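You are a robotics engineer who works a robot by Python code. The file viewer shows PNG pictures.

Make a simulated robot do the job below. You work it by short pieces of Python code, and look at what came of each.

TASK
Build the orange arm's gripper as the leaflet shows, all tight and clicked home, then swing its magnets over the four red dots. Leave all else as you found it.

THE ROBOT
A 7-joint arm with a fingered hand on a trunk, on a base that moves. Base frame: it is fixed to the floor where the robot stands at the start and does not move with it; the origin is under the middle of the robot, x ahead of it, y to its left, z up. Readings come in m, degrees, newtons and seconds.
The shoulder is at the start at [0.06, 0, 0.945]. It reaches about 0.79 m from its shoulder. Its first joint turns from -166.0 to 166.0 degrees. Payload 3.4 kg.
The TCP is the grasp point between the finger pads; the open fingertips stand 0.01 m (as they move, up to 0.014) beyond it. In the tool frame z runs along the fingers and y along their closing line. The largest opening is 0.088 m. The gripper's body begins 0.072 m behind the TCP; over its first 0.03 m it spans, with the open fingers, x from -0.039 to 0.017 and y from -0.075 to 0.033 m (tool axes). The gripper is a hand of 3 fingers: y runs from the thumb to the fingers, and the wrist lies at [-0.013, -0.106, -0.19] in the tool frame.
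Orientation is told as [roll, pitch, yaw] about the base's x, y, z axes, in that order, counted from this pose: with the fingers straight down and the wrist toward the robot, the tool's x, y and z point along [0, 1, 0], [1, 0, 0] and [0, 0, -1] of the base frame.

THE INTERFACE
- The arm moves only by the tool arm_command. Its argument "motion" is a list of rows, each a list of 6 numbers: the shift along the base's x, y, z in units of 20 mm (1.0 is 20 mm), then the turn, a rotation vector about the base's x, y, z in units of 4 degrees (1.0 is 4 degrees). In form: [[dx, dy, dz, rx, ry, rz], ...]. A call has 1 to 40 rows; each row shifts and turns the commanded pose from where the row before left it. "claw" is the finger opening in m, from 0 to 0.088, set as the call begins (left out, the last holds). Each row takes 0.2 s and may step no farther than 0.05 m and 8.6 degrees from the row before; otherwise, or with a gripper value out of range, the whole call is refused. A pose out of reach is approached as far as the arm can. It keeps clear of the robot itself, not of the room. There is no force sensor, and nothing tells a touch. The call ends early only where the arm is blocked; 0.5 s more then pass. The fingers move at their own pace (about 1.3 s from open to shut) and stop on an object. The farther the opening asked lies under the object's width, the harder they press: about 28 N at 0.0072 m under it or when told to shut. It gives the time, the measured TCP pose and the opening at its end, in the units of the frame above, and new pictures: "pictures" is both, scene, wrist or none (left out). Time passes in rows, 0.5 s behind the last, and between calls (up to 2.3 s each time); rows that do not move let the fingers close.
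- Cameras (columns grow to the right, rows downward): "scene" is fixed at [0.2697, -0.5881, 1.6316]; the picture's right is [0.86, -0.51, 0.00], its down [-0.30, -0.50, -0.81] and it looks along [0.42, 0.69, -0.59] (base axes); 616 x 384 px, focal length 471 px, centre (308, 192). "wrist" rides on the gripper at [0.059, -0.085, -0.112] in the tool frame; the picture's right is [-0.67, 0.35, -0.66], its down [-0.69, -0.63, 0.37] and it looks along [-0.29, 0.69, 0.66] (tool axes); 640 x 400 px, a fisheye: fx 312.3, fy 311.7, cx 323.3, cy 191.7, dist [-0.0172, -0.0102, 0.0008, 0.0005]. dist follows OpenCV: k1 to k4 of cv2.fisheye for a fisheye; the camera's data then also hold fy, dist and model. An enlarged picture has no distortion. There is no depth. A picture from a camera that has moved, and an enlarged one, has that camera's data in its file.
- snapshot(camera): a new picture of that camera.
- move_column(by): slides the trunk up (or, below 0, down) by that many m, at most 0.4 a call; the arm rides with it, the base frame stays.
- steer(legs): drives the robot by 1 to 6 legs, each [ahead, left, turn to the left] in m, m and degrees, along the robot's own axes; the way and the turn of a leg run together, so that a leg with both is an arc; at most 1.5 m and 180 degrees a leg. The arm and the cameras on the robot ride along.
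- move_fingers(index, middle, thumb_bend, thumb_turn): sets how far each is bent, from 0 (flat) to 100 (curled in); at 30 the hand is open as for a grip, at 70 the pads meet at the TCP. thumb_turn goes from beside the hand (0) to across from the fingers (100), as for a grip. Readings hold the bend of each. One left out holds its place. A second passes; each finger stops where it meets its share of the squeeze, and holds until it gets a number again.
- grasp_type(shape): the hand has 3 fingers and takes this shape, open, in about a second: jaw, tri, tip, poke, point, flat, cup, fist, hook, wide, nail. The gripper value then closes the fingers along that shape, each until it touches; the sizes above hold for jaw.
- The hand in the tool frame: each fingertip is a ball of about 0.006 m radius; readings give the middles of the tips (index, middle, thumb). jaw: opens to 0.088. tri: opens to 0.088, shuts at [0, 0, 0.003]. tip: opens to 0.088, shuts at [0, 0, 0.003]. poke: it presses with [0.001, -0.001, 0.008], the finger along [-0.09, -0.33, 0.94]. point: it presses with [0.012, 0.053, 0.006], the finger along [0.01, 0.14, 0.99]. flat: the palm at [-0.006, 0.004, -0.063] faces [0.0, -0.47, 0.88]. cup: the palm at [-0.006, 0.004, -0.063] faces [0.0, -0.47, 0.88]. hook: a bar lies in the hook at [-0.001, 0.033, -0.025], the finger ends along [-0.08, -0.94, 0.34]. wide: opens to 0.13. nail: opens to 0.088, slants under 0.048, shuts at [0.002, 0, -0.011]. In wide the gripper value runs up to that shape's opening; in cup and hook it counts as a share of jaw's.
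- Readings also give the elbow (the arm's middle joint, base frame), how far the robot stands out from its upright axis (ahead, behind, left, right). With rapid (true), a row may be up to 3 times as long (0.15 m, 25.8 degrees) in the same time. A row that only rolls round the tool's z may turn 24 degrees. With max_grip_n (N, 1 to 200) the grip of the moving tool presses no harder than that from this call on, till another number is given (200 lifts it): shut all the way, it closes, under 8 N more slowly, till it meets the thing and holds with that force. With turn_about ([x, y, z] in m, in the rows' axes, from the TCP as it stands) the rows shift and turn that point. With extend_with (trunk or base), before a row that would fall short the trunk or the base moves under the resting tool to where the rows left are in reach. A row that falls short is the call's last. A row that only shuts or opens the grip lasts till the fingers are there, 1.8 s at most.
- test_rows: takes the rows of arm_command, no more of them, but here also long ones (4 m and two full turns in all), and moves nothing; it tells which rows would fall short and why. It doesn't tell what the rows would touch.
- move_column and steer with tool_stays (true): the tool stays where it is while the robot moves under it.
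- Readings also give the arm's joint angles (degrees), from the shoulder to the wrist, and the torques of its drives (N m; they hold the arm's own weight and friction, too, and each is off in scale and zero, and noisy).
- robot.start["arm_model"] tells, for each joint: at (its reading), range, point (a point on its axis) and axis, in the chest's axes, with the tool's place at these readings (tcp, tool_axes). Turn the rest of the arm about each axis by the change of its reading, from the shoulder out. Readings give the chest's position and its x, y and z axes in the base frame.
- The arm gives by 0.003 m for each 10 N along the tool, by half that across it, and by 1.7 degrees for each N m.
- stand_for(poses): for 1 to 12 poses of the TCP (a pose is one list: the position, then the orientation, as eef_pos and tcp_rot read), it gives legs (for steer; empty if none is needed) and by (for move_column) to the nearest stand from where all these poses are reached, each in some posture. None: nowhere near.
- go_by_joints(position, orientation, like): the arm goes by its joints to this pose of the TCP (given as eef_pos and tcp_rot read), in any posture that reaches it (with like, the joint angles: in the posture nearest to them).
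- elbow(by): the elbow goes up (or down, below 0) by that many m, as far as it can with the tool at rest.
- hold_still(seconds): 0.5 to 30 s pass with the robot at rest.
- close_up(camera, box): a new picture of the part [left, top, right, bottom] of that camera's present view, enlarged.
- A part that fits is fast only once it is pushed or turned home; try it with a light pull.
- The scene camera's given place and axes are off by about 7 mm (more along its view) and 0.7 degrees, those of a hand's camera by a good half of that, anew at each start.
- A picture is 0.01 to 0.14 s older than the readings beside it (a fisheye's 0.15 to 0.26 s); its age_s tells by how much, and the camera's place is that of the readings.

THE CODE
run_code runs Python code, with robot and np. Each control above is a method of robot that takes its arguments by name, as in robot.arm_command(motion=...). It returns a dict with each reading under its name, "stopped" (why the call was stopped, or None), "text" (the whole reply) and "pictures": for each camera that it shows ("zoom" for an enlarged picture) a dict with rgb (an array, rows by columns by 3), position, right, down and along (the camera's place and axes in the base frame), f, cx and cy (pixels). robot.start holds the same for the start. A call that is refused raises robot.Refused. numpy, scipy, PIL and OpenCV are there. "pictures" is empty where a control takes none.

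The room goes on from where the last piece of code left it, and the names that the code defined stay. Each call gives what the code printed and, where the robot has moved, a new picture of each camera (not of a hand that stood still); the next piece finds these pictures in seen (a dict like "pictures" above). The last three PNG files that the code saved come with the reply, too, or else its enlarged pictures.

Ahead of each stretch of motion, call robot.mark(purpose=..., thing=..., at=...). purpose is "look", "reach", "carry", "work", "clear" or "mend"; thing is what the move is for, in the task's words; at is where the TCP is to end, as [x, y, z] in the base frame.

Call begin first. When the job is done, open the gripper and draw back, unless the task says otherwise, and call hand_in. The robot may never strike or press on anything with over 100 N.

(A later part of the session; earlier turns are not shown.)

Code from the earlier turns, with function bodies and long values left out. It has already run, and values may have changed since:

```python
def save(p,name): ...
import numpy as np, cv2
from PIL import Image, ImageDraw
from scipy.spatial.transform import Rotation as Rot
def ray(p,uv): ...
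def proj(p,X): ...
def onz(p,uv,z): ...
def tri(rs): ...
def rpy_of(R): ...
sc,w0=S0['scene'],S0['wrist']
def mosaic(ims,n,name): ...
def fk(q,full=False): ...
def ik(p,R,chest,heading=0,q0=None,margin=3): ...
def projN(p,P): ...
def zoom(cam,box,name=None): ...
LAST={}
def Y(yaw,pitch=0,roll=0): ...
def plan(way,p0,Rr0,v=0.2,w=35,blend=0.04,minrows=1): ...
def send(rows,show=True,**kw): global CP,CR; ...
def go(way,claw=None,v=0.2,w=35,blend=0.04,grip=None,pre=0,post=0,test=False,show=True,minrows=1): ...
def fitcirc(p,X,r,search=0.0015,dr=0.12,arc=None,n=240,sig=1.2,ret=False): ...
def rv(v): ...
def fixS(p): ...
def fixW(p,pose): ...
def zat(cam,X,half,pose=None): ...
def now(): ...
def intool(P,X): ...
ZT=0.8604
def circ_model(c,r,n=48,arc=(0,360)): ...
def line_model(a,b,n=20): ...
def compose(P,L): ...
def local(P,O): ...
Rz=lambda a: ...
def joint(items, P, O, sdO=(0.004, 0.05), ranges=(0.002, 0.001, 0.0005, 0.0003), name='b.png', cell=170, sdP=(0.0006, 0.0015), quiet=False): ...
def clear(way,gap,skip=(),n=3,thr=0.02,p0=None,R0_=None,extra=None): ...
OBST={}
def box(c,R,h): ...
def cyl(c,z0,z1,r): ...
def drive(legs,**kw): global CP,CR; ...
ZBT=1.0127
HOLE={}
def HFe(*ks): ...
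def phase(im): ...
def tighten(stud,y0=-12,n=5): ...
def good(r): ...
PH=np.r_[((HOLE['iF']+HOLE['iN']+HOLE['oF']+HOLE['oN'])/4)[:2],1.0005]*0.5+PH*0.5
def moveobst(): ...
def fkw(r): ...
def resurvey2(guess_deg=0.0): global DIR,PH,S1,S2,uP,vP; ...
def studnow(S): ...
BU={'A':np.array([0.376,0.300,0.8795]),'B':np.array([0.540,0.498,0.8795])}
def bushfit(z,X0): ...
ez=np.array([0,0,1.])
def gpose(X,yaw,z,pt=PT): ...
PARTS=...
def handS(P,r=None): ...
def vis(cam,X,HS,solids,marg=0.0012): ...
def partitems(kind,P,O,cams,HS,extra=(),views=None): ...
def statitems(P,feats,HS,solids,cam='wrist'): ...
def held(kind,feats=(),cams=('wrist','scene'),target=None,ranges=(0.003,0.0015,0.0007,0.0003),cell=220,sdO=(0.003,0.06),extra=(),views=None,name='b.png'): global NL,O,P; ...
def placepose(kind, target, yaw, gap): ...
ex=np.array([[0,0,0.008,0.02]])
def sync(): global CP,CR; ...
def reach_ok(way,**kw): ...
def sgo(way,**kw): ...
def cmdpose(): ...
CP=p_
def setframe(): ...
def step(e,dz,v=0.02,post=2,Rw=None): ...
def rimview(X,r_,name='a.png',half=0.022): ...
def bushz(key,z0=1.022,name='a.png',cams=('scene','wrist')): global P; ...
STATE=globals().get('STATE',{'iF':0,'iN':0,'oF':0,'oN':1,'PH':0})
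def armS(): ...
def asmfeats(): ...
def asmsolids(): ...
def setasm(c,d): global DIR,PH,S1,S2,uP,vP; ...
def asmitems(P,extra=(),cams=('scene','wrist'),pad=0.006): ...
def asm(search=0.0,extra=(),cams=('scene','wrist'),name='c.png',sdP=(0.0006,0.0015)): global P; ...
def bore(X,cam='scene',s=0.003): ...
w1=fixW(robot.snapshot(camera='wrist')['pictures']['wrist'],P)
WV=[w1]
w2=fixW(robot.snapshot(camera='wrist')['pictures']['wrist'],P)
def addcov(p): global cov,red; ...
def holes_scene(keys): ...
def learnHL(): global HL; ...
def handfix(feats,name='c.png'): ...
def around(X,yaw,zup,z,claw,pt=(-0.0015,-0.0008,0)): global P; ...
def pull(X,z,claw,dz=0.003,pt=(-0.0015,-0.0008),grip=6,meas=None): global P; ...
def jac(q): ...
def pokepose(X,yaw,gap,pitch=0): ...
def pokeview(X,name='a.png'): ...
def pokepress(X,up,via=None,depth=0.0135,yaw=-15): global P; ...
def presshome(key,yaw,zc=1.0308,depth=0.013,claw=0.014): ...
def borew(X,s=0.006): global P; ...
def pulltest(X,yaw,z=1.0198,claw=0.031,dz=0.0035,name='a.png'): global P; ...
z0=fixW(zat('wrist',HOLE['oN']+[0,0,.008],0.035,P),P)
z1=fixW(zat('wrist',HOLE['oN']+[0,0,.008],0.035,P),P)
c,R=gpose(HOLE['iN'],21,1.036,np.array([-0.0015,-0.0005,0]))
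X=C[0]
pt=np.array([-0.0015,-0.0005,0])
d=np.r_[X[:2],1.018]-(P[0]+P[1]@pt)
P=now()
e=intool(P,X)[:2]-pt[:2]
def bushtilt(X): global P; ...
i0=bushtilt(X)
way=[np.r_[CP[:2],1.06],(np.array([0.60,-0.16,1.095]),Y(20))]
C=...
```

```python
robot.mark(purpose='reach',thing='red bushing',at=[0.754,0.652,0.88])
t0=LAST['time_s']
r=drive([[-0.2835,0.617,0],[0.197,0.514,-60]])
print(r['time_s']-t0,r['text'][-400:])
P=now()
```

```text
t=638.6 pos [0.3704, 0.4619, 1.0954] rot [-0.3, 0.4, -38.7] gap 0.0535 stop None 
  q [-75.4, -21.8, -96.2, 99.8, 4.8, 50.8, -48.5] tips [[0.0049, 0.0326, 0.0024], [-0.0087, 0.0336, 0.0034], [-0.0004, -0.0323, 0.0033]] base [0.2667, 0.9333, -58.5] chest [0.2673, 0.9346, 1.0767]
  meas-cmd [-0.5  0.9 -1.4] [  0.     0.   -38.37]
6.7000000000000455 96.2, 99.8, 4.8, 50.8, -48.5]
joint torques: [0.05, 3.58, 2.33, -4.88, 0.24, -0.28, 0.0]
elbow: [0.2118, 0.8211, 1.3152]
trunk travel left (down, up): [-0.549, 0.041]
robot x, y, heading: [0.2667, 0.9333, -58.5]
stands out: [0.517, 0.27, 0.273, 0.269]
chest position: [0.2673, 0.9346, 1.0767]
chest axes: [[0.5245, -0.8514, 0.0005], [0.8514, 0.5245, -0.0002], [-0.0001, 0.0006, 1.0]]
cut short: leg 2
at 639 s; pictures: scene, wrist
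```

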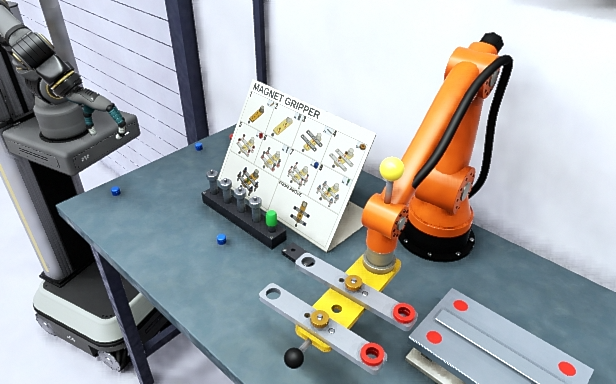

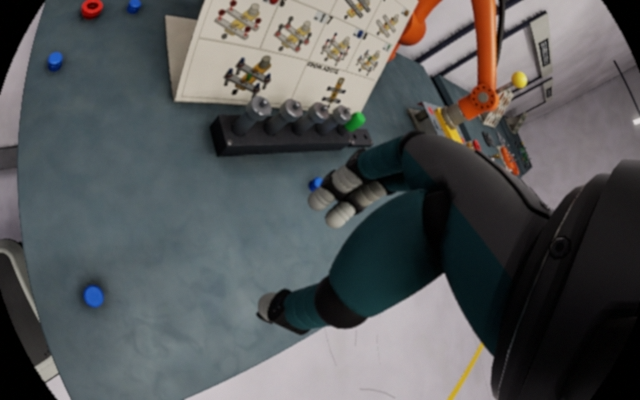

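```python
print(r['text'][:200],r['stopped'])
CP=np.array(r['eef_pos'])+[0,0,0.001]; p_,R_=cmdpose(); print(p_); CP=p_; CR=Y(-38.5)
c,R=gpose(BU['C'],-25,0.8795)
way=[(np.array([0.58,0.62,1.07]),Y(-30)),(c+[-0.03,0.01,0.11],R)]
clear(way+[(c,R)],0.054,thr=0.05)
r=sgo(way,v=0.22,blend=0.05,post=2); P=now()
w3=fixW(robot.snapshot(camera='wrist')['pictures']['wrist'],P); WV.append(w3)
```

```text
time_s: 638.6
eef_pos: [0.3704, 0.4619, 1.0954]
tcp_rot: [-0.3, 0.4, -38.7]
finger_gap: 0.0535
shape: jaw
bend: [45.0, 46.0, 46.0, 100.0]
fingertips: [[0.0049, 0.0326, 0.0024], [-0.0087, 0.0336, 0.003 None
[0.37   0.4625 1.0955]
clearance: []
t=642.2 pos [0.7246, 0.6633, 0.9889] rot [-0.4, 0.2, -25.3] gap 0.0534 stop None 
  q [-60.2, 16.6, -35.4, 109.1, 30.9, 22.9, -28.9] tips [[0.0049, 0.0326, 0.0024], [-0.0087, 0.0336, 0.0034], [-0.0004, -0.0323, 0.0033]] base [0.2666, 0.9333, -58.5] chest [0.2678, 0.9348, 1.0764]
  cmd [0.7247 0.6622 0.9895] [  0.   0. -25.] meas-cmd mm [-0.1  1.1 -0.6]
at 642 s; pictures: scene, wrist
```

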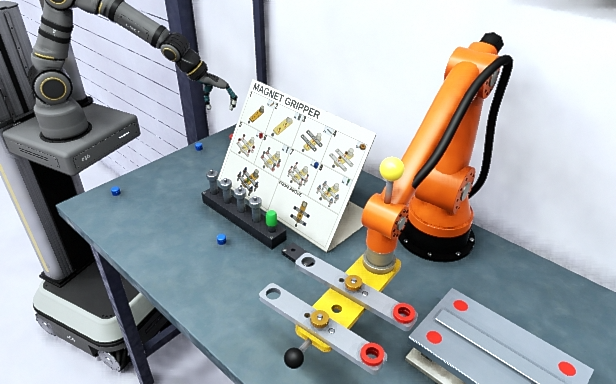

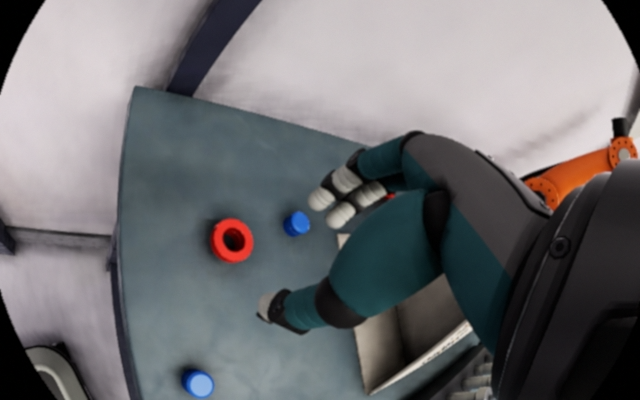

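```python
zD=fixW(zoom('wrist',[360,165,420,225]),P); save(zD,'a.png')
print('D approx',onz(w3,(391,196),0.876))
C,rr,im=fitcirc(fixW(zat('wrist',BU['C'],0.035,P),P),BU['C'],0.0103,0.01,dr=0.03); print('C',C,rr); BU['C']=C
D0=onz(w3,(391,196),0.876)
for yw in (-25,-45,-60,-75):
    c_,R_=gpose(BU['C'],yw,0.8915); b=fixW(w0,(c_,R_)); print(yw,proj(b,D0).round())
for nm,uv in (('leaflet rear corner',(337,234)),('front corner',(365,395))): print(nm,onz(w3,uv,ZT).round(3))
```

```text
D approx [0.8909 0.4304 0.876 ]
C [0.7612 0.6538 0.8797] 0.010339952861092457
-25 [452. 193.]
-45 [418. 126.]
-60 [384.  80.]
-75 [343.  38.]
leaflet rear corner [0.812 0.521 0.86 ]
front corner [0.625 0.473 0.86 ]
at 642 s; pictures: a.png
```

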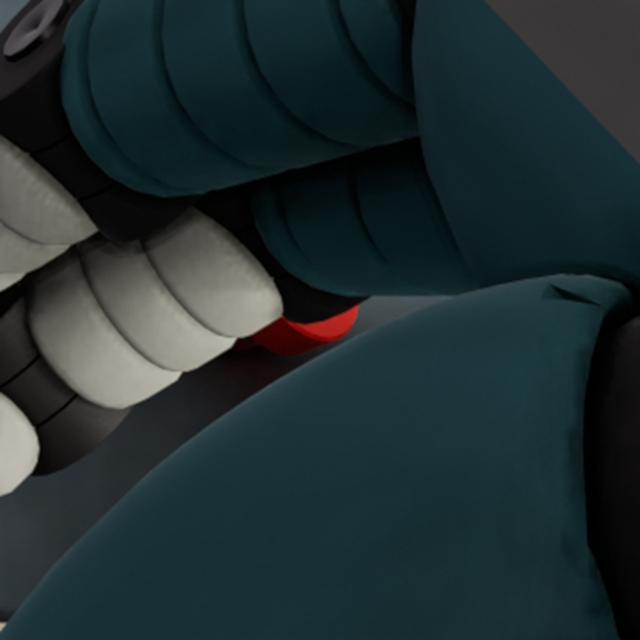

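```python
c,R=gpose(BU['C'],-56,0.8795)
way=[(c+[0,0,0.04],R),(c+[0,0,0.012],R)]
clear(way,0.054,thr=0.05)
r=sgo(way,v=0.15,w=40,blend=0.02,post=2)
P=now(); C,rr,im=fitcirc(fixW(zat('wrist',BU['C'],0.03,P),P),BU['C'],0.0103,0.004,dr=0.03); print('C',C,rr,(intool(P,C)*1000).round(1)); BU['C']=C
w4=fixW(robot.snapshot(camera='wrist')['pictures']['wrist'],P); WV.append(w4)
zD=fixW(zoom('wrist',[330,40,470,150]),P); save(zD,'a.png')
```

```text
clearance: []
t=644.2 pos [0.7624, 0.6531, 0.892] rot [-0.1, 0.3, -56.1] gap 0.0534 stop None 
  q [-76.9, 46.6, -50.7, 99.7, 30.8, 19.2, 17.0] tips [[0.0049, 0.0326, 0.0024], [-0.0087, 0.0336, 0.0034], [-0.0004, -0.0323, 0.0033]] base [0.2666, 0.9333, -58.4] chest [0.2686, 0.9353, 1.0748]
  cmd [0.7621 0.6533 0.8915] [  0.   0. -56.] meas-cmd mm [ 0.3 -0.2  0.5]
C [0.7616 0.6547 0.8797] 0.010310059959754581 [-0.3 -2.1 12.7]
at 644 s; pictures: scene, wrist, a.png
```

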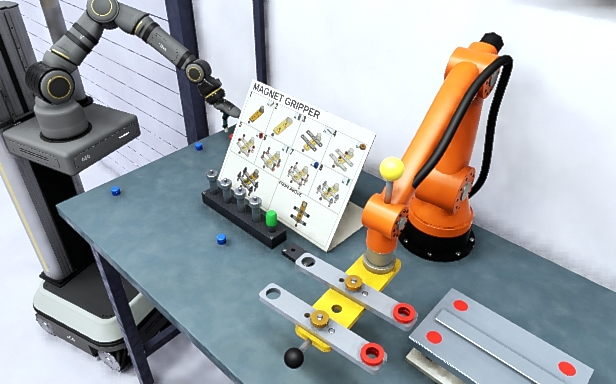

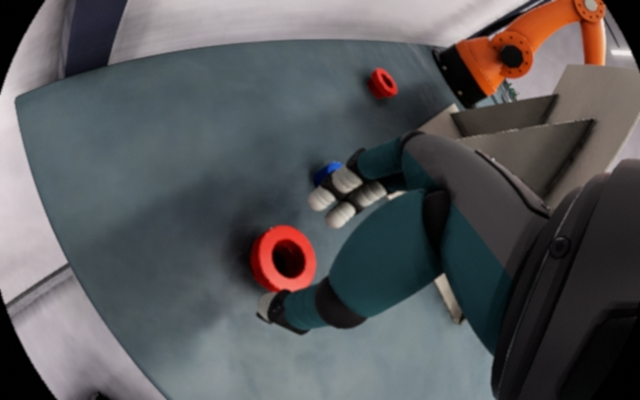

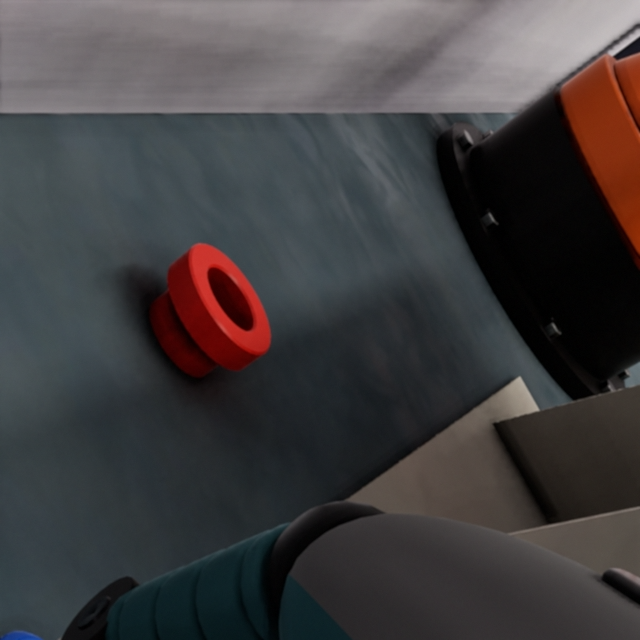

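```python
X=onz(zD,(229,297),0.8797); C,rr,im=fitcirc(zD,X,0.0103,0.005,dr=0.05); BU['D']=C; print('D',C,rr)
print('base plate rear corner right',onz(zD,(521,377),ZT+0.002).round(3),'edge',onz(zD,(350,497),ZT+0.002).round(3),'rib foot',onz(zD,(495,423),ZT+0.002).round(3),'back edge',onz(zD,(0,113),ZT).round(3),onz(zD,(510,112),ZT).round(3))
r=go([CP+[0,0,-0.0130]],v=0.04,post=1)
if abs(r['eef_pos'][2]-0.8788)<0.0013:
    r=send([[0]*6]*5,claw=0.0,max_grip_n=7)
    P=now(); O=(BU['C'].copy(),np.eye(3)); NL=local(P,O); PARTS['bush']['zmin']=None; held('bush',cams=('wrist',),cell=300,sdO=(0.002,0.02))
```

```text
D [0.9018 0.4425 0.8797] 0.010057048834151268
base plate rear corner right [0.919 0.112 0.862] edge [0.849 0.378 0.862] rib foot [0.888 0.189 0.862] back edge [0.967 0.486 0.86 ] [ 1.171 -0.204  0.86 ]
t=645.3 pos [0.7593, 0.6528, 0.8789] rot [-0.1, 0.3, -56.1] gap 0.0534 stop None 
  q [-75.4, 47.6, -48.7, 100.1, 31.5, 17.1, 16.5] tips [[0.0049, 0.0326, 0.0024], [-0.0087, 0.0336, 0.0034], [-0.0004, -0.0323, 0.0033]] base [0.2666, 0.9333, -58.5] chest [0.2686, 0.9352, 1.0748]
  cmd [0.7621 0.6533 0.8785] [  0.   0. -56.] meas-cmd mm [-2.8 -0.5  0.4]
t=647.4 pos [0.7594, 0.6529, 0.8791] rot [-0.1, 0.3, -56.1] gap 0.0298 stop None 
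  q [-75.5, 47.6, -48.7, 100.1, 31.5, 17.1, 16.5] tips [[0.0049, 0.0201, 0.0029], [-0.009, 0.0179, 0.0027], [0.0001, -0.0229, 0.0025]] base [0.2666, 0.9333, -58.5] chest [0.2686, 0.9352, 1.0748]
  cmd [0.7621 0.6533 0.8785] [  0.   0. -56.] meas-cmd mm [-2.7 -0.4  0.6]
 joint dP [ 0.   -0.01 -0.02] dO [-0.05  0.09  0.25] [ 0.   0.4 -0. ] res [0.03]
 top [0.7613 0.6545 0.8808] tilt deg [1.3 0.2] in tool [ 2.1 -1.2 -2. ] err [-1.8 -1.   0.3]
at 647 s; pictures: scene, wrist, b.png
```

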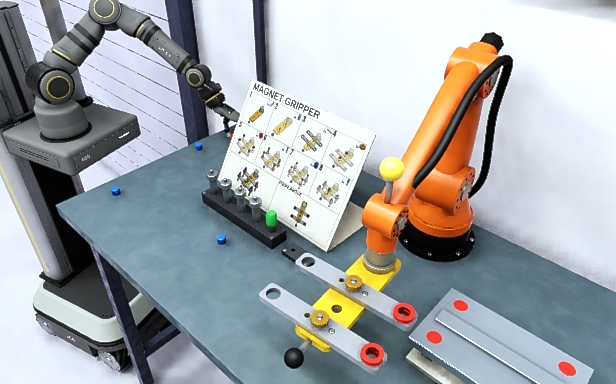

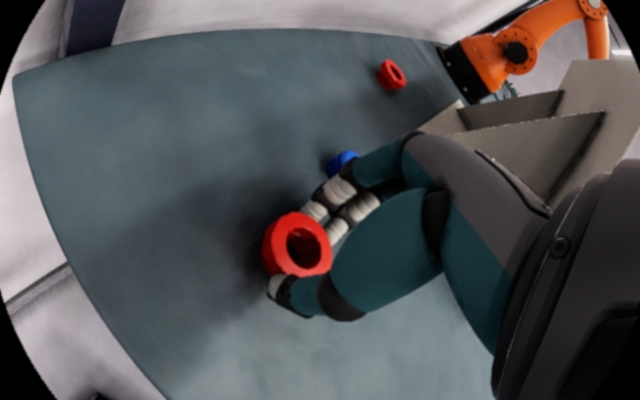

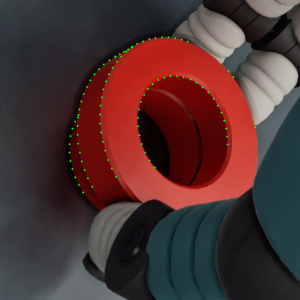

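```python
def relw(dx,dy,z):
    x,y,hd=LAST['robot x, y, heading']; return np.r_[(np.array([x,y,0])+Rz(hd)@[dx,dy,0])[:2],z]
def heading(): return LAST['robot x, y, heading'][2]
def redrive(legs):
    global CP,CR
    r=drive(legs); p_,_=cmdpose(); print('  cmd by test',p_.round(4),'mine',CP.round(4),r['text'][-60:].split('\n')[-1]); CP=p_; return r
robot.mark(purpose='carry',thing='red bushing',at=np.r_[HOLE['iF'][:2],1.037].round(4).tolist())
way=[CP+[0,0,0.05],(np.array([0.68,0.65,1.02]),CR),(relw(0.45,-0.06,1.075),Y(heading()-5))]
clear(way,0.032,extra=ex,thr=0.04)
r=sgo(way,v=0.17,blend=0.04)
r=redrive([[-0.197,-0.514,58.5],[0.19,-0.45,0]])
held('bush',cell=300)
```

```text
clearance: []
t=651.8 pos [0.4531, 0.5179, 1.0759] rot [-0.4, 0.1, -63.6] gap 0.0296 stop None 
  q [-112.8, 15.5, -131.7, 119.4, 30.1, 37.4, -29.6] tips [[0.0049, 0.0201, 0.0029], [-0.0104, 0.0184, 0.003], [0.0012, -0.0218, 0.0034]] base [0.2666, 0.9333, -58.5] chest [0.2676, 0.9354, 1.0761]
  cmd [0.4506 0.5183 1.075 ] [  0.    0.  -63.5] meas-cmd mm [ 2.5 -0.4  0.9]
t=657.7 pos [0.5067, 0.0887, 1.0745] rot [-0.3, 0.1, -4.0] gap 0.0283 stop None 
  q [-112.8, 15.5, -131.6, 119.5, 30.1, 37.3, -29.6] tips [[0.0049, 0.0201, 0.0029], [-0.0104, 0.0184, 0.003], [0.0002, -0.0236, 0.0025]] base [0.0521, 0.1352, 1.2] chest [0.0521, 0.1408, 1.0755]
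  meas-cmd [2.3 1.9 0.1] [ 0.  0. -4.]
  cmd by test [0.5063 0.0882 1.0743] mine [0.5044 0.0868 1.0744] cut short: leg 1
 joint dP [-0.52  0.13 -0.12] dO [ 0.    0.01 -0.01] [ 0.   0.1 -0. ] res [0.06, 0.06]
 top [0.5056 0.0903 1.0775] tilt deg [-0.5  0.2] in tool [ 2.  -1.4 -2.5] err [ 0.5 -0.1  0.8]
at 658 s; pictures: scene, wrist, b.png
```

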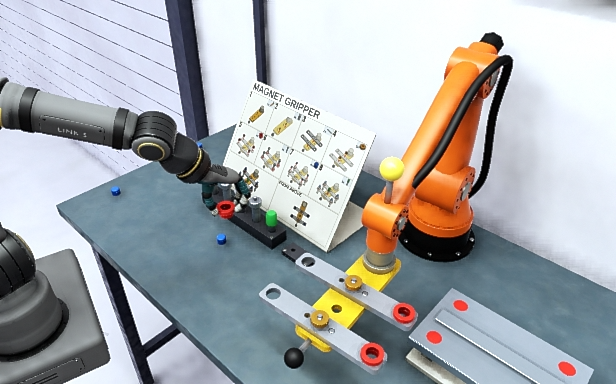

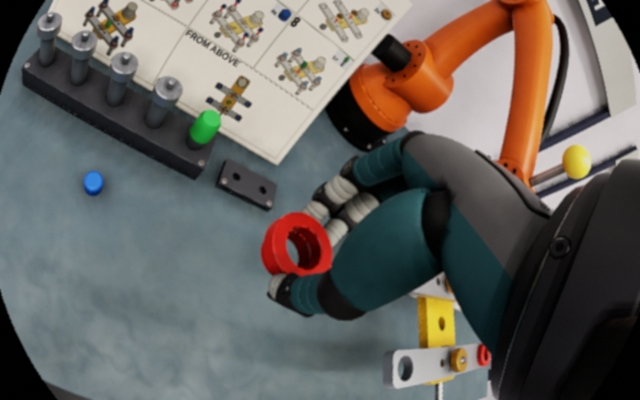

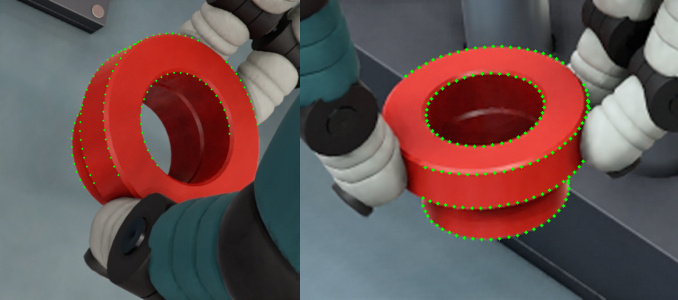

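```python
RK2=[fixW(zoom('wrist',b),P) for b in ([20,0,110,90],[90,35,190,135],[160,90,250,180],[60,150,130,220])]; mosaic([z['rgb'] for z in RK2],4,'c.png'); PRK2=P
def resurvey3():
    holes_scene([k for k in ('iF','oF','iN','oN') if STATE[k]==0]+['ia','ib','oa','ob'])
    for k in ('iF','oF','iN','oN'):
        if STATE[k]==1: C=bore(HOLE[k]+[0,0,.0083],s=0.004)[0]; HOLE[k]=np.r_[C[:2],ZBT]
    learnHL()
resurvey3()
c,R=placepose('bush',HOLE['iF'],-5,0.004); print(c,rpy_of(R))
way=[(c+[-0.01,0.015,0.035],R),(c+[0,0,0.015],R),(c,R)]
clear(way,0.032,extra=ex)
r=sgo(way,v=0.13,w=30,blend=0.03,post=2)
FE=HFe('iF','ia','ib','oa','oF')+[(PH,0.00937)]
e=held('bush',FE,target=HOLE['iF'],cell=200); rimview(HOLE['iF'],0.0133)
```

```text
iF [ 0.6007 -0.0618  1.0127] [-0.16  0.05] 13.31
oF [ 0.508  -0.0971  1.0127] [1.97 0.71] 13.31
ia [ 0.6279 -0.1316  1.0127] [-0.04  0.06] 5.36
ib [ 0.646  -0.1782  1.0127] [0.02 0.08] 5.38
oa [ 0.5348 -0.167   1.0127] [0.66 0.11] 5.35
ob [ 0.5527 -0.2137  1.0127] [-0.17 -0.21] 5.37
PH [ 0.5907 -0.1726  1.0005] DIR 21.24 {'iF': [49.4, 99.6], 'iN': [49.4, -100.3], 'oF': [-49.8, 100.3], 'oN': [-50.3, -99.8], 'ia': [49.5, 24.8], 'ib': [49.5, -25.2], 'oa': [-50.1, 25.4], 'ob': [-50.4, -24.6]}
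[ 0.6008 -0.0636  1.0336] [-0.2628  0.7329 -5.0017]
clearance: [('barIn', -7, 'held', 0.96)]
t=660.1 pos [0.6006, -0.0642, 1.0327] rot [-0.6, 0.6, -5.0] gap 0.0283 stop None 
  q [-112.5, -31.9, -128.2, 87.5, -20.6, 37.1, -9.5] tips [[0.0049, 0.0201, 0.0029], [-0.0104, 0.0184, 0.003], [0.0002, -0.0236, 0.0025]] base [0.052, 0.1354, 1.1] chest [0.0532, 0.1394, 1.0746]
  cmd [ 0.6008 -0.0636  1.0336] [-0.26  0.73 -5.  ] meas-cmd mm [-0.2 -0.6 -0.9]
 joint dP [0.79 0.16 0.68] dO [ 0.02  0.07 -0.03] [-0.   0.1 -0. ] res [0.05, 0.05, 0.24, 0.25]
 top [ 0.6005 -0.0619  1.037 ] tilt deg [0.5 0.4] in tool [ 2.3 -1.7 -3. ] err [ 1.2 -0.8  0.4]
 bottom rel target mm [-0.32 -0.23  4.93]
at 660 s; pictures: scene, wrist, b.png, a.png
```

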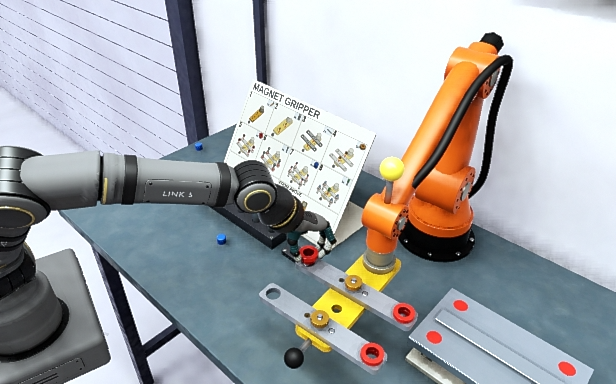

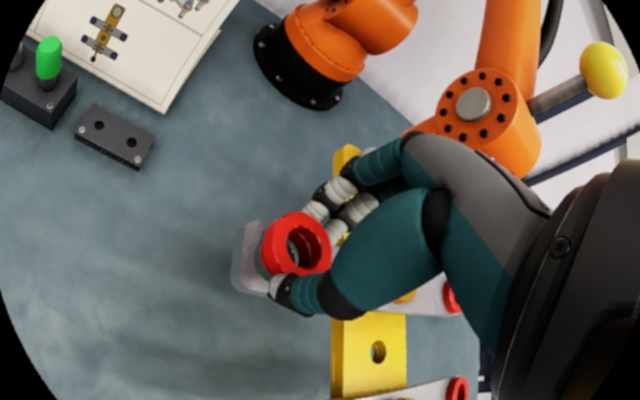

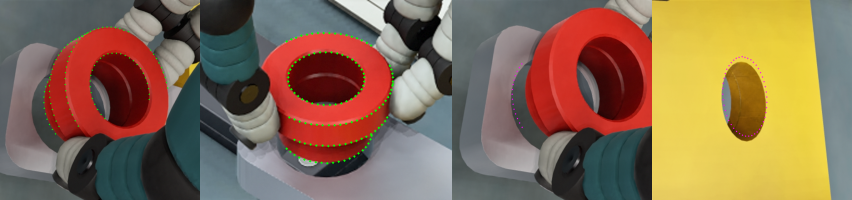

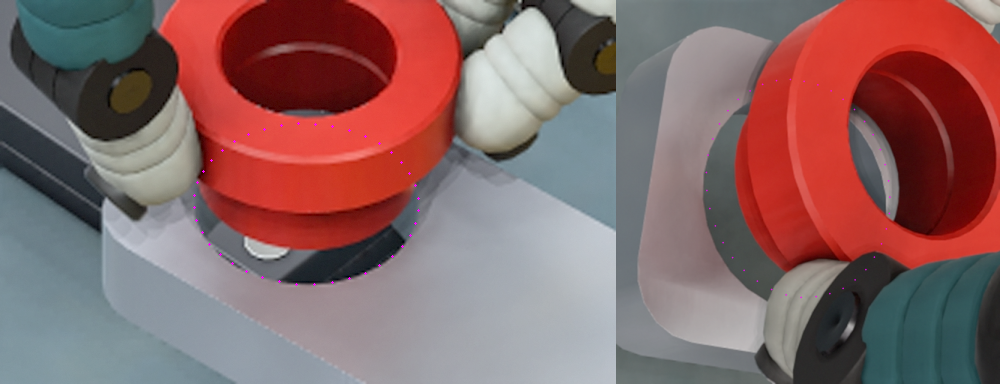

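```python
src='''
def endmodel(key,rim=True):
    b=key[0]; F,N=HOLE[b+'F'],HOLE[b+'N']; ev=(F-N)/np.linalg.norm(F-N)*(1 if key[1]=='F' else -1); eu=np.array([ev[1],-ev[0],0]); X=HOLE[key]
    M=[line_model(X+s*0.019*eu-0.035*ev,X+s*0.019*eu+0.009*ev,22) for s in (1,-1)]+[line_model(X+0.02*ev-0.009*eu,X+0.02*ev+0.009*eu,14)]
    if rim: M.append(circ_model(X,0.0133,80))
    return np.vstack([m[0] for m in M]),np.vstack([m[1] for m in M])
def enditems(key,P,HS,sol,cam='wrist',marg=0.002):
    Q,T=endmodel(key,STATE[key]==0); X=HOLE[key]
    z=fixW(zat('wrist',X,0.042,P),P) if cam=='wrist' else fixS(zat('scene',X,0.035))
    ok=vis(z['position'],Q,HS,sol,marg); uv=projN(z,Q); H,W=z['rgb'].shape[:2]; ok&=(uv[:,0]>8)&(uv[:,0]<W-8)&(uv[:,1]>8)&(uv[:,1]<H-8)
    return [(z,(Q[ok],T[ok]),False,cam=='wrist')]
def held2(kind,key,feats=(),target=None,cams=('wrist','scene'),cell=220,sdO=(0.003,0.06),name='b.png',extra=(),views=None,statfn=None):
    global P,O,NL
    P=now(); O=compose(P,NL); HS=handS(P); cy=PARTS[kind]['cyl']; ex_=list(extra)
    sf=statfn or (lambda P,HS,sol: enditems(key,P,HS,sol)+statitems(P,feats,HS,sol))
    it=sf(P,HS,[(O,cy,-0.0012)]+asmsolids())
    mv=[(z,(Q-P[0],T),True,True) for z,(Q,T),_,_ in it]
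    _,A=joint(mv,P,(P[0],np.eye(3)),sdO=(np.array([.003,.003,.001]),np.array([.002,.002,.004])),sdP=(1e-6,1e-6),ranges=(0.003,0.002,0.001,0.0005),name=None,quiet=True)
    d0=P[0]-A[0]; P=(P[0]+d0,A[1].T@P[1]); O=compose(P,NL); HS=handS(P)
    for k in range(2):
        it=partitems(kind,P,O,cams,HS,ex_,views)+sf(P,HS,[(O,cy,-0.0006)]+asmsolids())
        P,O=joint(it,P,O,ranges=(0.003,0.0015,0.0007,0.0003) if k==0 else (0.001,0.0005,0.0003),sdO=sdO,sdP=(0.001,0.002),cell=cell,name=name,quiet=k==0)
    NL=local(P,O); bot=O[0]-PARTS[kind]['bot']*O[1][:,2]
    print(' pre',(d0*1000).round(1),'top',O[0].round(4),'tilt',np.degrees(O[1][:2,2]).round(1),'in tool',(NL[0]*1000).round(1),'err',((P[0]-CP)*1000).round(1))
    target=HOLE[key] if target is None else target
    print(' bottom rel target mm',((bot-target)*1000).round(2)); return bot-target
'''
open('lib11.py','w').write(src); exec(src)
it=enditems('oF',P,None,[],'scene'); joint([(z,(Q-HOLE['oF'],T),True,False) for z,(Q,T),_,_ in it],P,(HOLE['oF'],np.eye(3)),name='a.png',cell=384,sdO=(np.array([.001,.001,1e-5]),1e-4))
e=held2('bush','iF',[(PH,0.00937)],cell=300)
```

```text
joint dP [0. 0. 0.] dO [ 0.07  0.08 -0.  ] [ 0.  0. -0.] res [0.02]
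 joint dP [ 0.28 -0.04 -0.32] dO [ 0.04  0.08 -0.06] [-0.  0. -0.] res [0.05, 0.06, 0.13, 0.08]
 pre [1.9 0.8 1.3] top [ 0.6006 -0.0618  1.037 ] tilt [0.5 0.4] in tool [ 2.5 -2.2 -3.5] err [ 1.8 -0.9 -0.2]
 bottom rel target mm [-0.22 -0.14  4.86]
at 660 s; pictures: a.png, b.png
```

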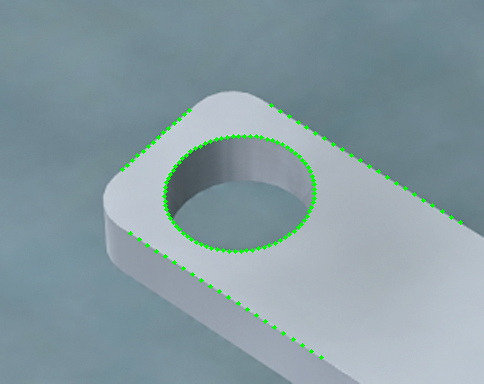

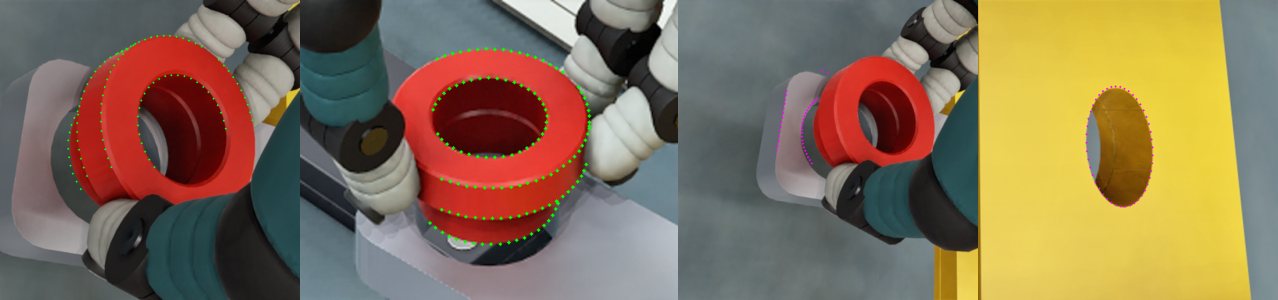

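```python
r=step(e,-0.0036)
e=held2('bush','iF',[(PH,0.00937)],cell=240)
```

```text
t 661.0 [0.6008, -0.0623, 1.03] err [-0.2  1.2 -0. ] [[0.0049, 0.0201, 0.0029], [-0.0089, 0.0175, 0.0029], [-0.0002, -0.0212, 0.0033]] None
 joint dP [0.01 0.01 0.02] dO [-0.   -0.02  0.03] [-0.  -0.1 -0. ] res [0.06, 0.05, 0.01, 0.03]
 pre [ 0.8 -1.4 -0.3] top [ 0.6012 -0.0608  1.033 ] tilt [0.7 0.9] in tool [ 2.2 -1.5 -2.7] err [1.4 0.3 0.2]
 bottom rel target mm [0.2  0.63 0.93]
at 661 s; pictures: scene, wrist, b.png
```

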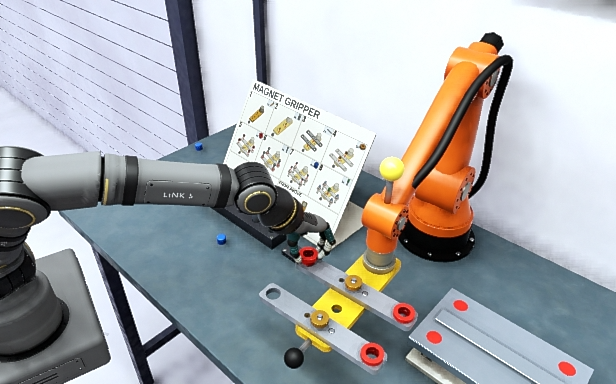

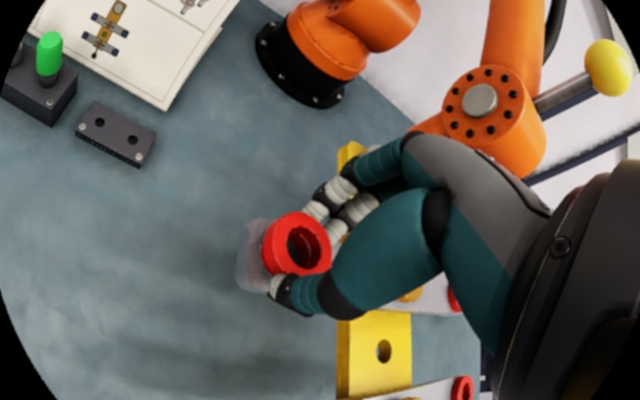

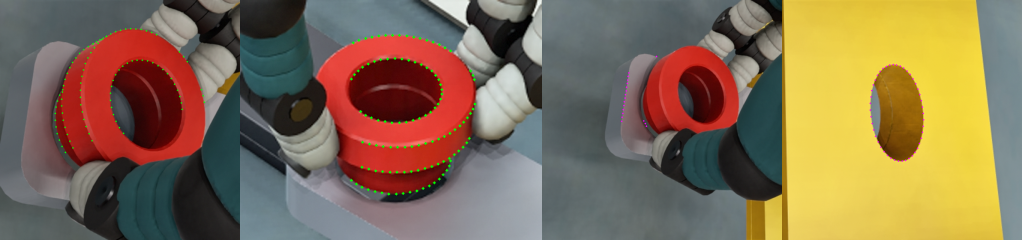

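```python
r=step(e*0.8,-0.003,v=0.015)
PARTS['bush']['zmin']=ZBT+0.0003
e=held2('bush','iF',[(PH,0.00937)],cell=240)
```

```text
t 661.9 [0.6018, -0.0649, 1.0285] err [ 1.  -0.9  1.5] [[0.0049, 0.0203, 0.0046], [-0.0089, 0.0175, 0.0029], [0.0004, -0.0226, 0.0031]] None
 joint dP [-0.    0.01  0.02] dO [ 0.02  0.02 -0.03] [ 0.  0. -0.] res [0.05, 0.07, 0.03, 0.03]
 pre [ 1.   0.1 -1.3] top [ 0.6012 -0.0619  1.0301] tilt [2.1 0.8] in tool [ 2.4 -1.7 -2.7] err [ 1.8 -0.5  0.4]
 bottom rel target mm [-0.22 -0.4  -1.96]
at 662 s; pictures: scene, wrist, b.png
```

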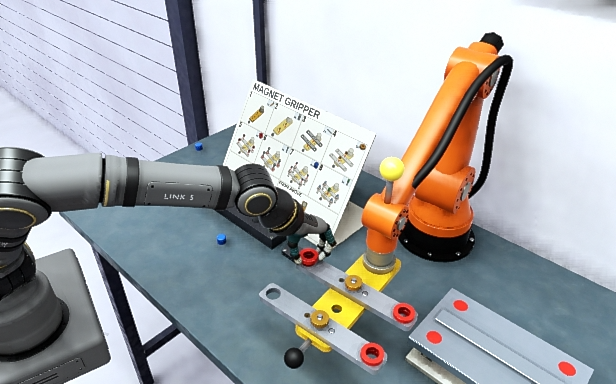

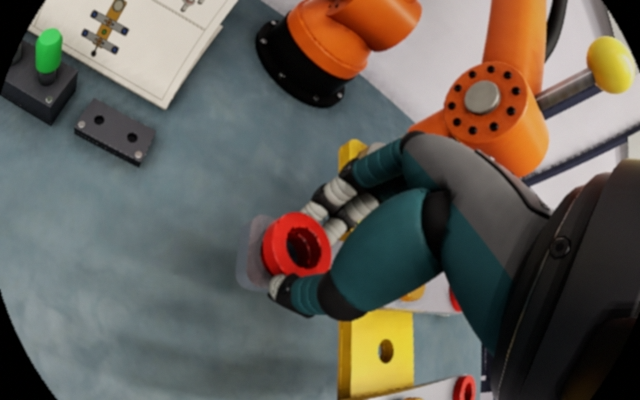

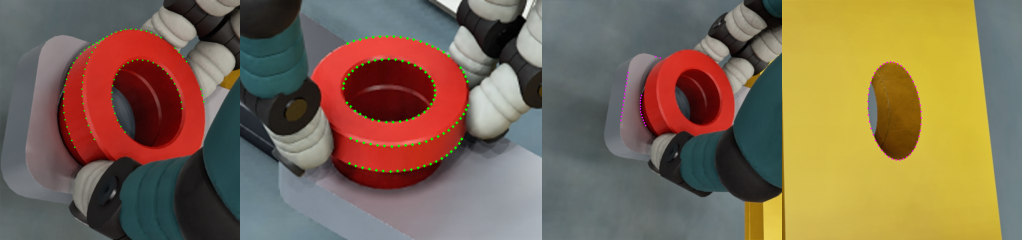

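```python
def dropbush(key,yaw):
    global P
    r=go([CP+[0,0,-0.004]],v=0.02,show=False); print(r['eef_pos'],r['fingertips'])
    r=send([[0]*6],claw=0.044,show=False)
    c,R=gpose(HOLE[key],yaw,1.040,np.array([-0.0015,0.0003,0]))
    r=go([(np.r_[CP[:2],1.034],CR),(c,R)],v=0.06,blend=0.002,post=1,show=False); P=now()
    C=bore(HOLE[key]+[0,0,.0083],s=0.004); print('bore off',((C[0]-HOLE[key])*1000).round(1)); rimview(HOLE[key],0.018,half=0.028); return C[0]
robot.mark(purpose='work',thing='red bushing',at=np.r_[HOLE['iF'][:2],1.03].round(4).tolist())
C=dropbush('iF',-5)
if np.linalg.norm((C-HOLE['iF'])[:2])<0.0013:
    r=presshome('iF',-5); STATE['iF']=1
```

```text
[0.6019, -0.063, 1.0238] [[0.0049, 0.0203, 0.0046], [-0.0089, 0.0175, 0.0029], [0.0004, -0.0226, 0.0031]]
bore off [ 0.2 -0.4  8.3]
 pressed [0.5982, -0.0579, 1.0298] err [-1.2  2.1 12. ] [-1.03, 0.1, -0.79, 3.17, -0.23, 0.56, -0.15] [[0.0053, 0.009, 0.0015], [-0.0089, 0.0106, 0.0023], [0.0, -0.012, 0.0005]] None
at 670 s; pictures: scene, wrist, a.png
```

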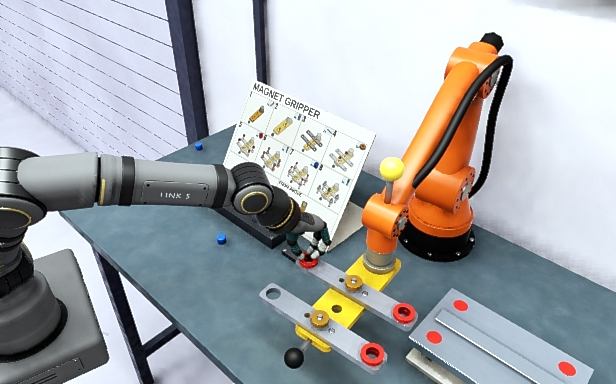

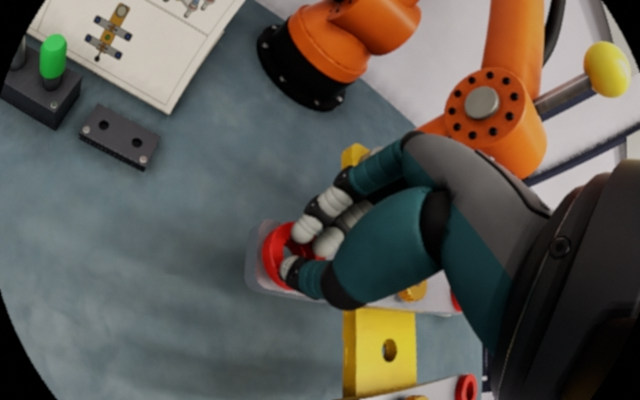

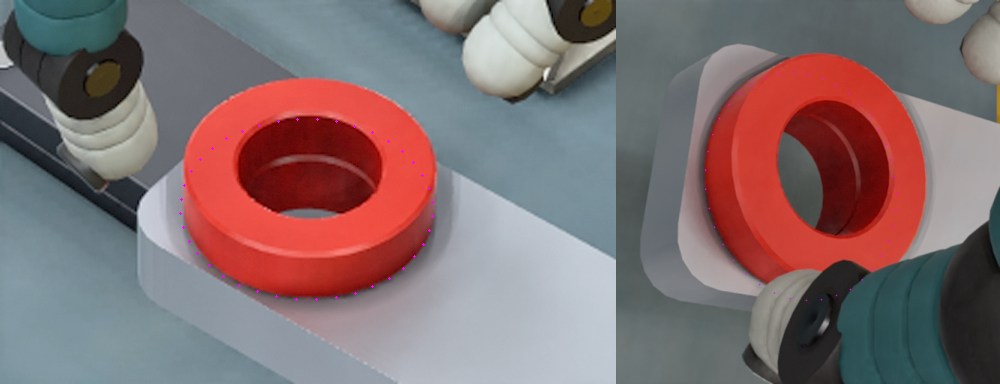

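```python
nB=np.array([0.96,0.279,0]); tB=np.array([-0.279,0.96,0])
zs=fixS(zoom('scene',[240,70,280,95])); save(zs,'a.png')
TL,res=tri([ray(fixS(sc),(256.7,80.3)),ray(w2,(617.5,60))]); print('leaflet top left',TL,res,TL@nB,TL@tB)
for uv in ((20,230),(60,234),(105,237),(20,250),(105,255)): X=onz(w3,uv,0); print('wall foot',X.round(2),round(X@nB,3))
for uv in ((5,310),(60,270)): X=onz(w4,uv,0); print('wall foot w4',X.round(2),round(X@nB,3))
# posts: vertical edges seen from two places
def vedge(views):
    A=[];b=[]
    for p,uv in views:
        o,d=ray(p,uv); n=np.array([-d[1],d[0]]); n/=np.linalg.norm(n); A.append(n); b.append(n@o[:2])
    X=np.linalg.lstsq(np.array(A),np.array(b),rcond=None)[0]; return X.round(3),round(X@nB[:2],3),round(X@tB[:2],3)
print('post left',vedge([(w3,(166,90)),(w4,(63,78)),(w2,(370,21))]),'right',vedge([(w3,(193,96)),(w4,(108,63)),(w2,(381,34))]))
print('D',BU['D']@nB,BU['D']@tB)
Image.fromarray(np.hstack([(255*(w['rgb']/255.)**0.7).astype('u1') for w in (w3,w4)])).save('b.png')
```

```text
leaflet top left [0.7792 0.5107 1.1222] [0.0032761906555489996, 0.0032761906555489606] 0.8905262589391936 0.2728342123291331
wall foot [0.85 1.09 0.  ] 1.121
wall foot [0.9  0.94 0.  ] 1.122
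wall foot [0.95 0.77 0.  ] 1.123
wall foot [0.79 1.07 0.  ] 1.055
wall foot [0.89 0.75 0.  ] 1.061
wall foot w4 [0.84 1.06 0.  ] 1.107
wall foot w4 [0.92 0.82 0.  ] 1.115
post left (array([0.894, 0.752]), np.float64(1.068), np.float64(0.473)) right (array([0.899, 0.723]), np.float64(1.065), np.float64(0.444))
D 0.9892025842348496 0.17323935135598134
at 670 s; pictures: a.png, b.png
```

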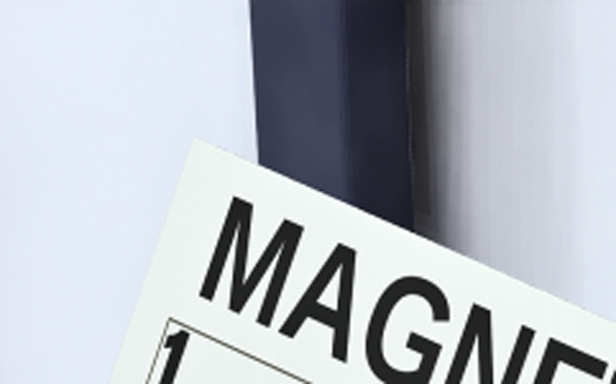

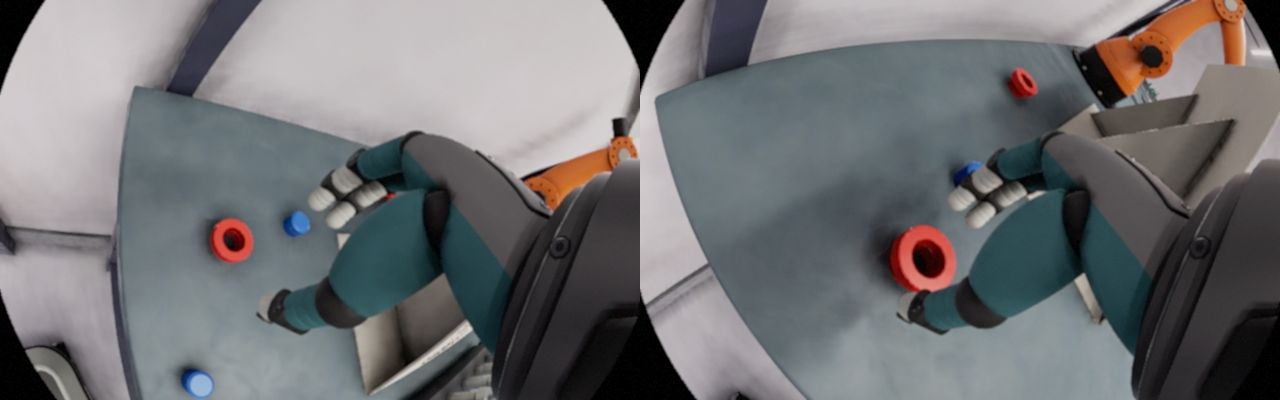

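```python
RB=np.array([nB,tB,ez]).T; NT=lambda n,t,z:n*nB+t*tB+z*ez
OBST['wall']=lambda Q:1.10-Q@nB
OBST['post']=box(NT(1.09,0.46,1.0),RB,np.array([0.027,0.025,1.0]))
al=np.arctan2(0.892-0.731,1.122-0.862); Rl=RB@Rot.from_euler('y',al).as_matrix()
OBST['leaflet']=box(NT(0.8115,0.07,0.992),Rl,np.array([0.004,0.212,0.155]))
OBST['leafbase']=box(NT(0.825,0.07,0.862),RB,np.array([0.097,0.212,0.003]))
OBST['rib']=box(NT(0.85,0.20,0.93),RB,np.array([0.06,0.005,0.07]))
CAP={1:np.array([0.53,0.235,0.878]),2:np.array([0.360,0.556,0.878]),3:np.array([0.638,0.666,0.878]),4:np.array([0.790,0.585,0.878])}
for k in CAP: OBST['cap%d'%k]=cyl(CAP[k],ZT,0.882,0.013)
robot.mark(purpose='clear',thing='red bushing',at=[0.42,0.24,1.07])
way=[np.r_[CP[:2],1.055],(np.array([0.56,0.0,1.07]),CR),(relw(0.36,0.11,1.06),Y(heading()-6))]
clear(way,0.054,thr=0.03)
r=go([np.r_[CP[:2],1.034]],v=0.05,show=False)
r=sgo(way,v=0.22,blend=0.03,claw=0.054)
C=bore(HOLE['iF']+[0,0,.0083],s=0.004); print('iF',((C[0]-HOLE['iF'])*1000).round(1)); save(C[1],'a.png')
robot.mark(purpose='reach',thing='red bushing',at=[0.902,0.443,0.88])
r=redrive([[-0.183,0.489,-1],[0.197,0.514,-60],[0.089,0.19,-8]])
```

```text
clearance: [('barIn', 2, 'middle', 0.0)]
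t=674.5 pos [0.4098, 0.2526, 1.0586] rot [-0.3, 0.1, -5.1] gap 0.054 stop None 
  q [-44.1, -26.9, -12.6, 136.3, -39.6, 46.1, 59.7] tips [[0.0045, 0.0337, 0.0031], [-0.0095, 0.0339, 0.0029], [0.0006, -0.0333, 0.0034]] base [0.052, 0.1354, 1.1] chest [0.0521, 0.1404, 1.0756]
  cmd [0.4098 0.2523 1.06  ] [-0.  -0.  -4.9] meas-cmd mm [-0.   0.3 -1.4]
iF [ 0.4 -0.5  8.3]
t=681.8 pos [0.7163, 0.6644, 1.0599] rot [-0.3, 0.2, -74.7] gap 0.054 stop None 
  q [-44.2, -27.0, -12.7, 136.2, -39.5, 46.1, 59.5] tips [[0.0045, 0.0337, 0.0031], [-0.0095, 0.0339, 0.0029], [0.0006, -0.0333, 0.0034]] base [0.4858, 0.9608, -68.7] chest [0.4878, 0.9607, 1.0738]
  meas-cmd [-1.1 -0.   1.7] [ -0.   -0.  -74.5]
  cmd by test [0.7159 0.6656 1.0601] mine [0.7174 0.6644 1.0582] cut short: leg 2
at 682 s; pictures: scene, wrist, a.png
```

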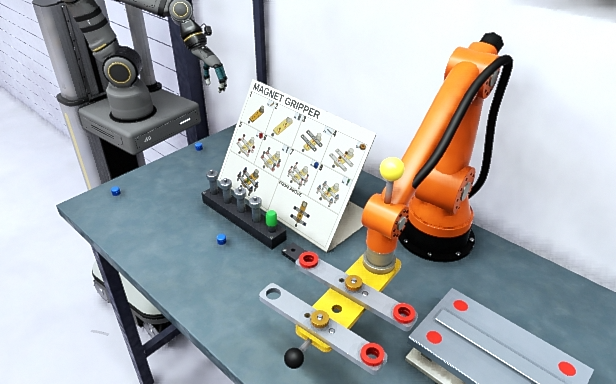

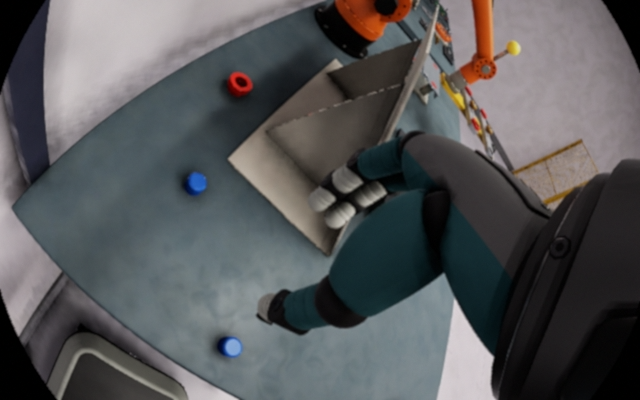

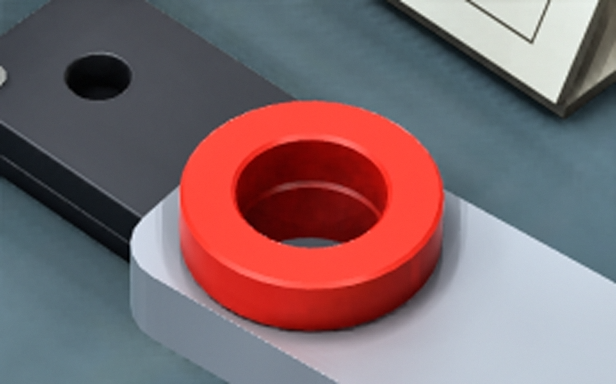

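```python
P=now(); w5=fixW(robot.snapshot(camera='wrist')['pictures']['wrist'],P); WV.append(w5)
C,rr,im=fitcirc(fixW(zat('wrist',BU['D'],0.035,P),P),BU['D'],0.0103,0.008,dr=0.03); print('D',C,rr); BU['D']=C
ZC5={k:fixW(zat('wrist',CAP[k]-[0,0,0.008],0.025,P),P) for k in (3,4)}; mosaic([z['rgb'] for z in ZC5.values()],2,'a.png')
for nm,uv,z_ in (('rear left',(229,159),0.863),('rib foot',(267,132),0.863),('front left',(327,256),0.863)): X=onz(w5,uv,z_); print(nm,X.round(3),round(X@nB,3),round(X@tB,3))
def armclear(way,n=12,keys=('leaflet','wall','post','owrist','yellow','oarm')):
    rows,_,_=plan(way,CP,CR,0.1,20); p=CP.copy(); R=CR.copy(); q=np.array(LAST['joint angles']); out={}
    for i,x in enumerate(rows):
        p=p+np.array(x[:3])*0.02; R=rv(np.radians(np.array(x[3:])*4))@R
        q,err=ik(p,R,np.array(LAST['chest position']),heading(),q); pts=fk(q,True)[2]; W=np.array(LAST['chest position'])+pts@Rz(heading()).T
        S=np.vstack([np.c_[np.linspace(W[1],W[3],8),np.full(8,0.062)],np.c_[np.linspace(W[3],W[5],12),np.linspace(0.062,0.05,12)]])
        for k in keys:
            d=(OBST[k](S[:,:3])-S[:,3]).min()
            if k not in out or d<out[k]: out[k]=d
    print('arm clearance',{k:round(v*1000) for k,v in out.items() if v<0.1},'q end',q.round(0),'elbow',W[3].round(3))
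c,R=gpose(BU['D'],-77,0.8795)
way=[(NT(0.94,0.37,0.985),R),(c+NT(-0.003,0.07,0.05),R),(c+[0,0,0.035],R),(c+[0,0,0.012],R)]
clear(way,0.054,thr=0.06); armclear(way); print(reach_ok(way))
```

```text
D [0.9026 0.4432 0.8797] 0.01027375211746871
rear left [0.811 0.522 0.863] 0.924 0.275
rib foot [0.822 0.438 0.863] 0.911 0.191
front left [0.63  0.477 0.863] 0.738 0.282
clearance: [('wall', 33, 'camera', 0.94), ('leaflet', 36, 'wrist', 0.88), ('post', 38, 'camera', 0.42), ('rib', 41, 'palm', 0.75), ('leafbase', 56, 'middle', 0.98)]
arm clearance {'leaflet': 25, 'wall': 67, 'post': 57} q end [-26.  51.  -3.  70. -33.  31.  56.] elbow [0.671 0.749 1.211]
True
at 682 s; pictures: scene, wrist, a.png
```

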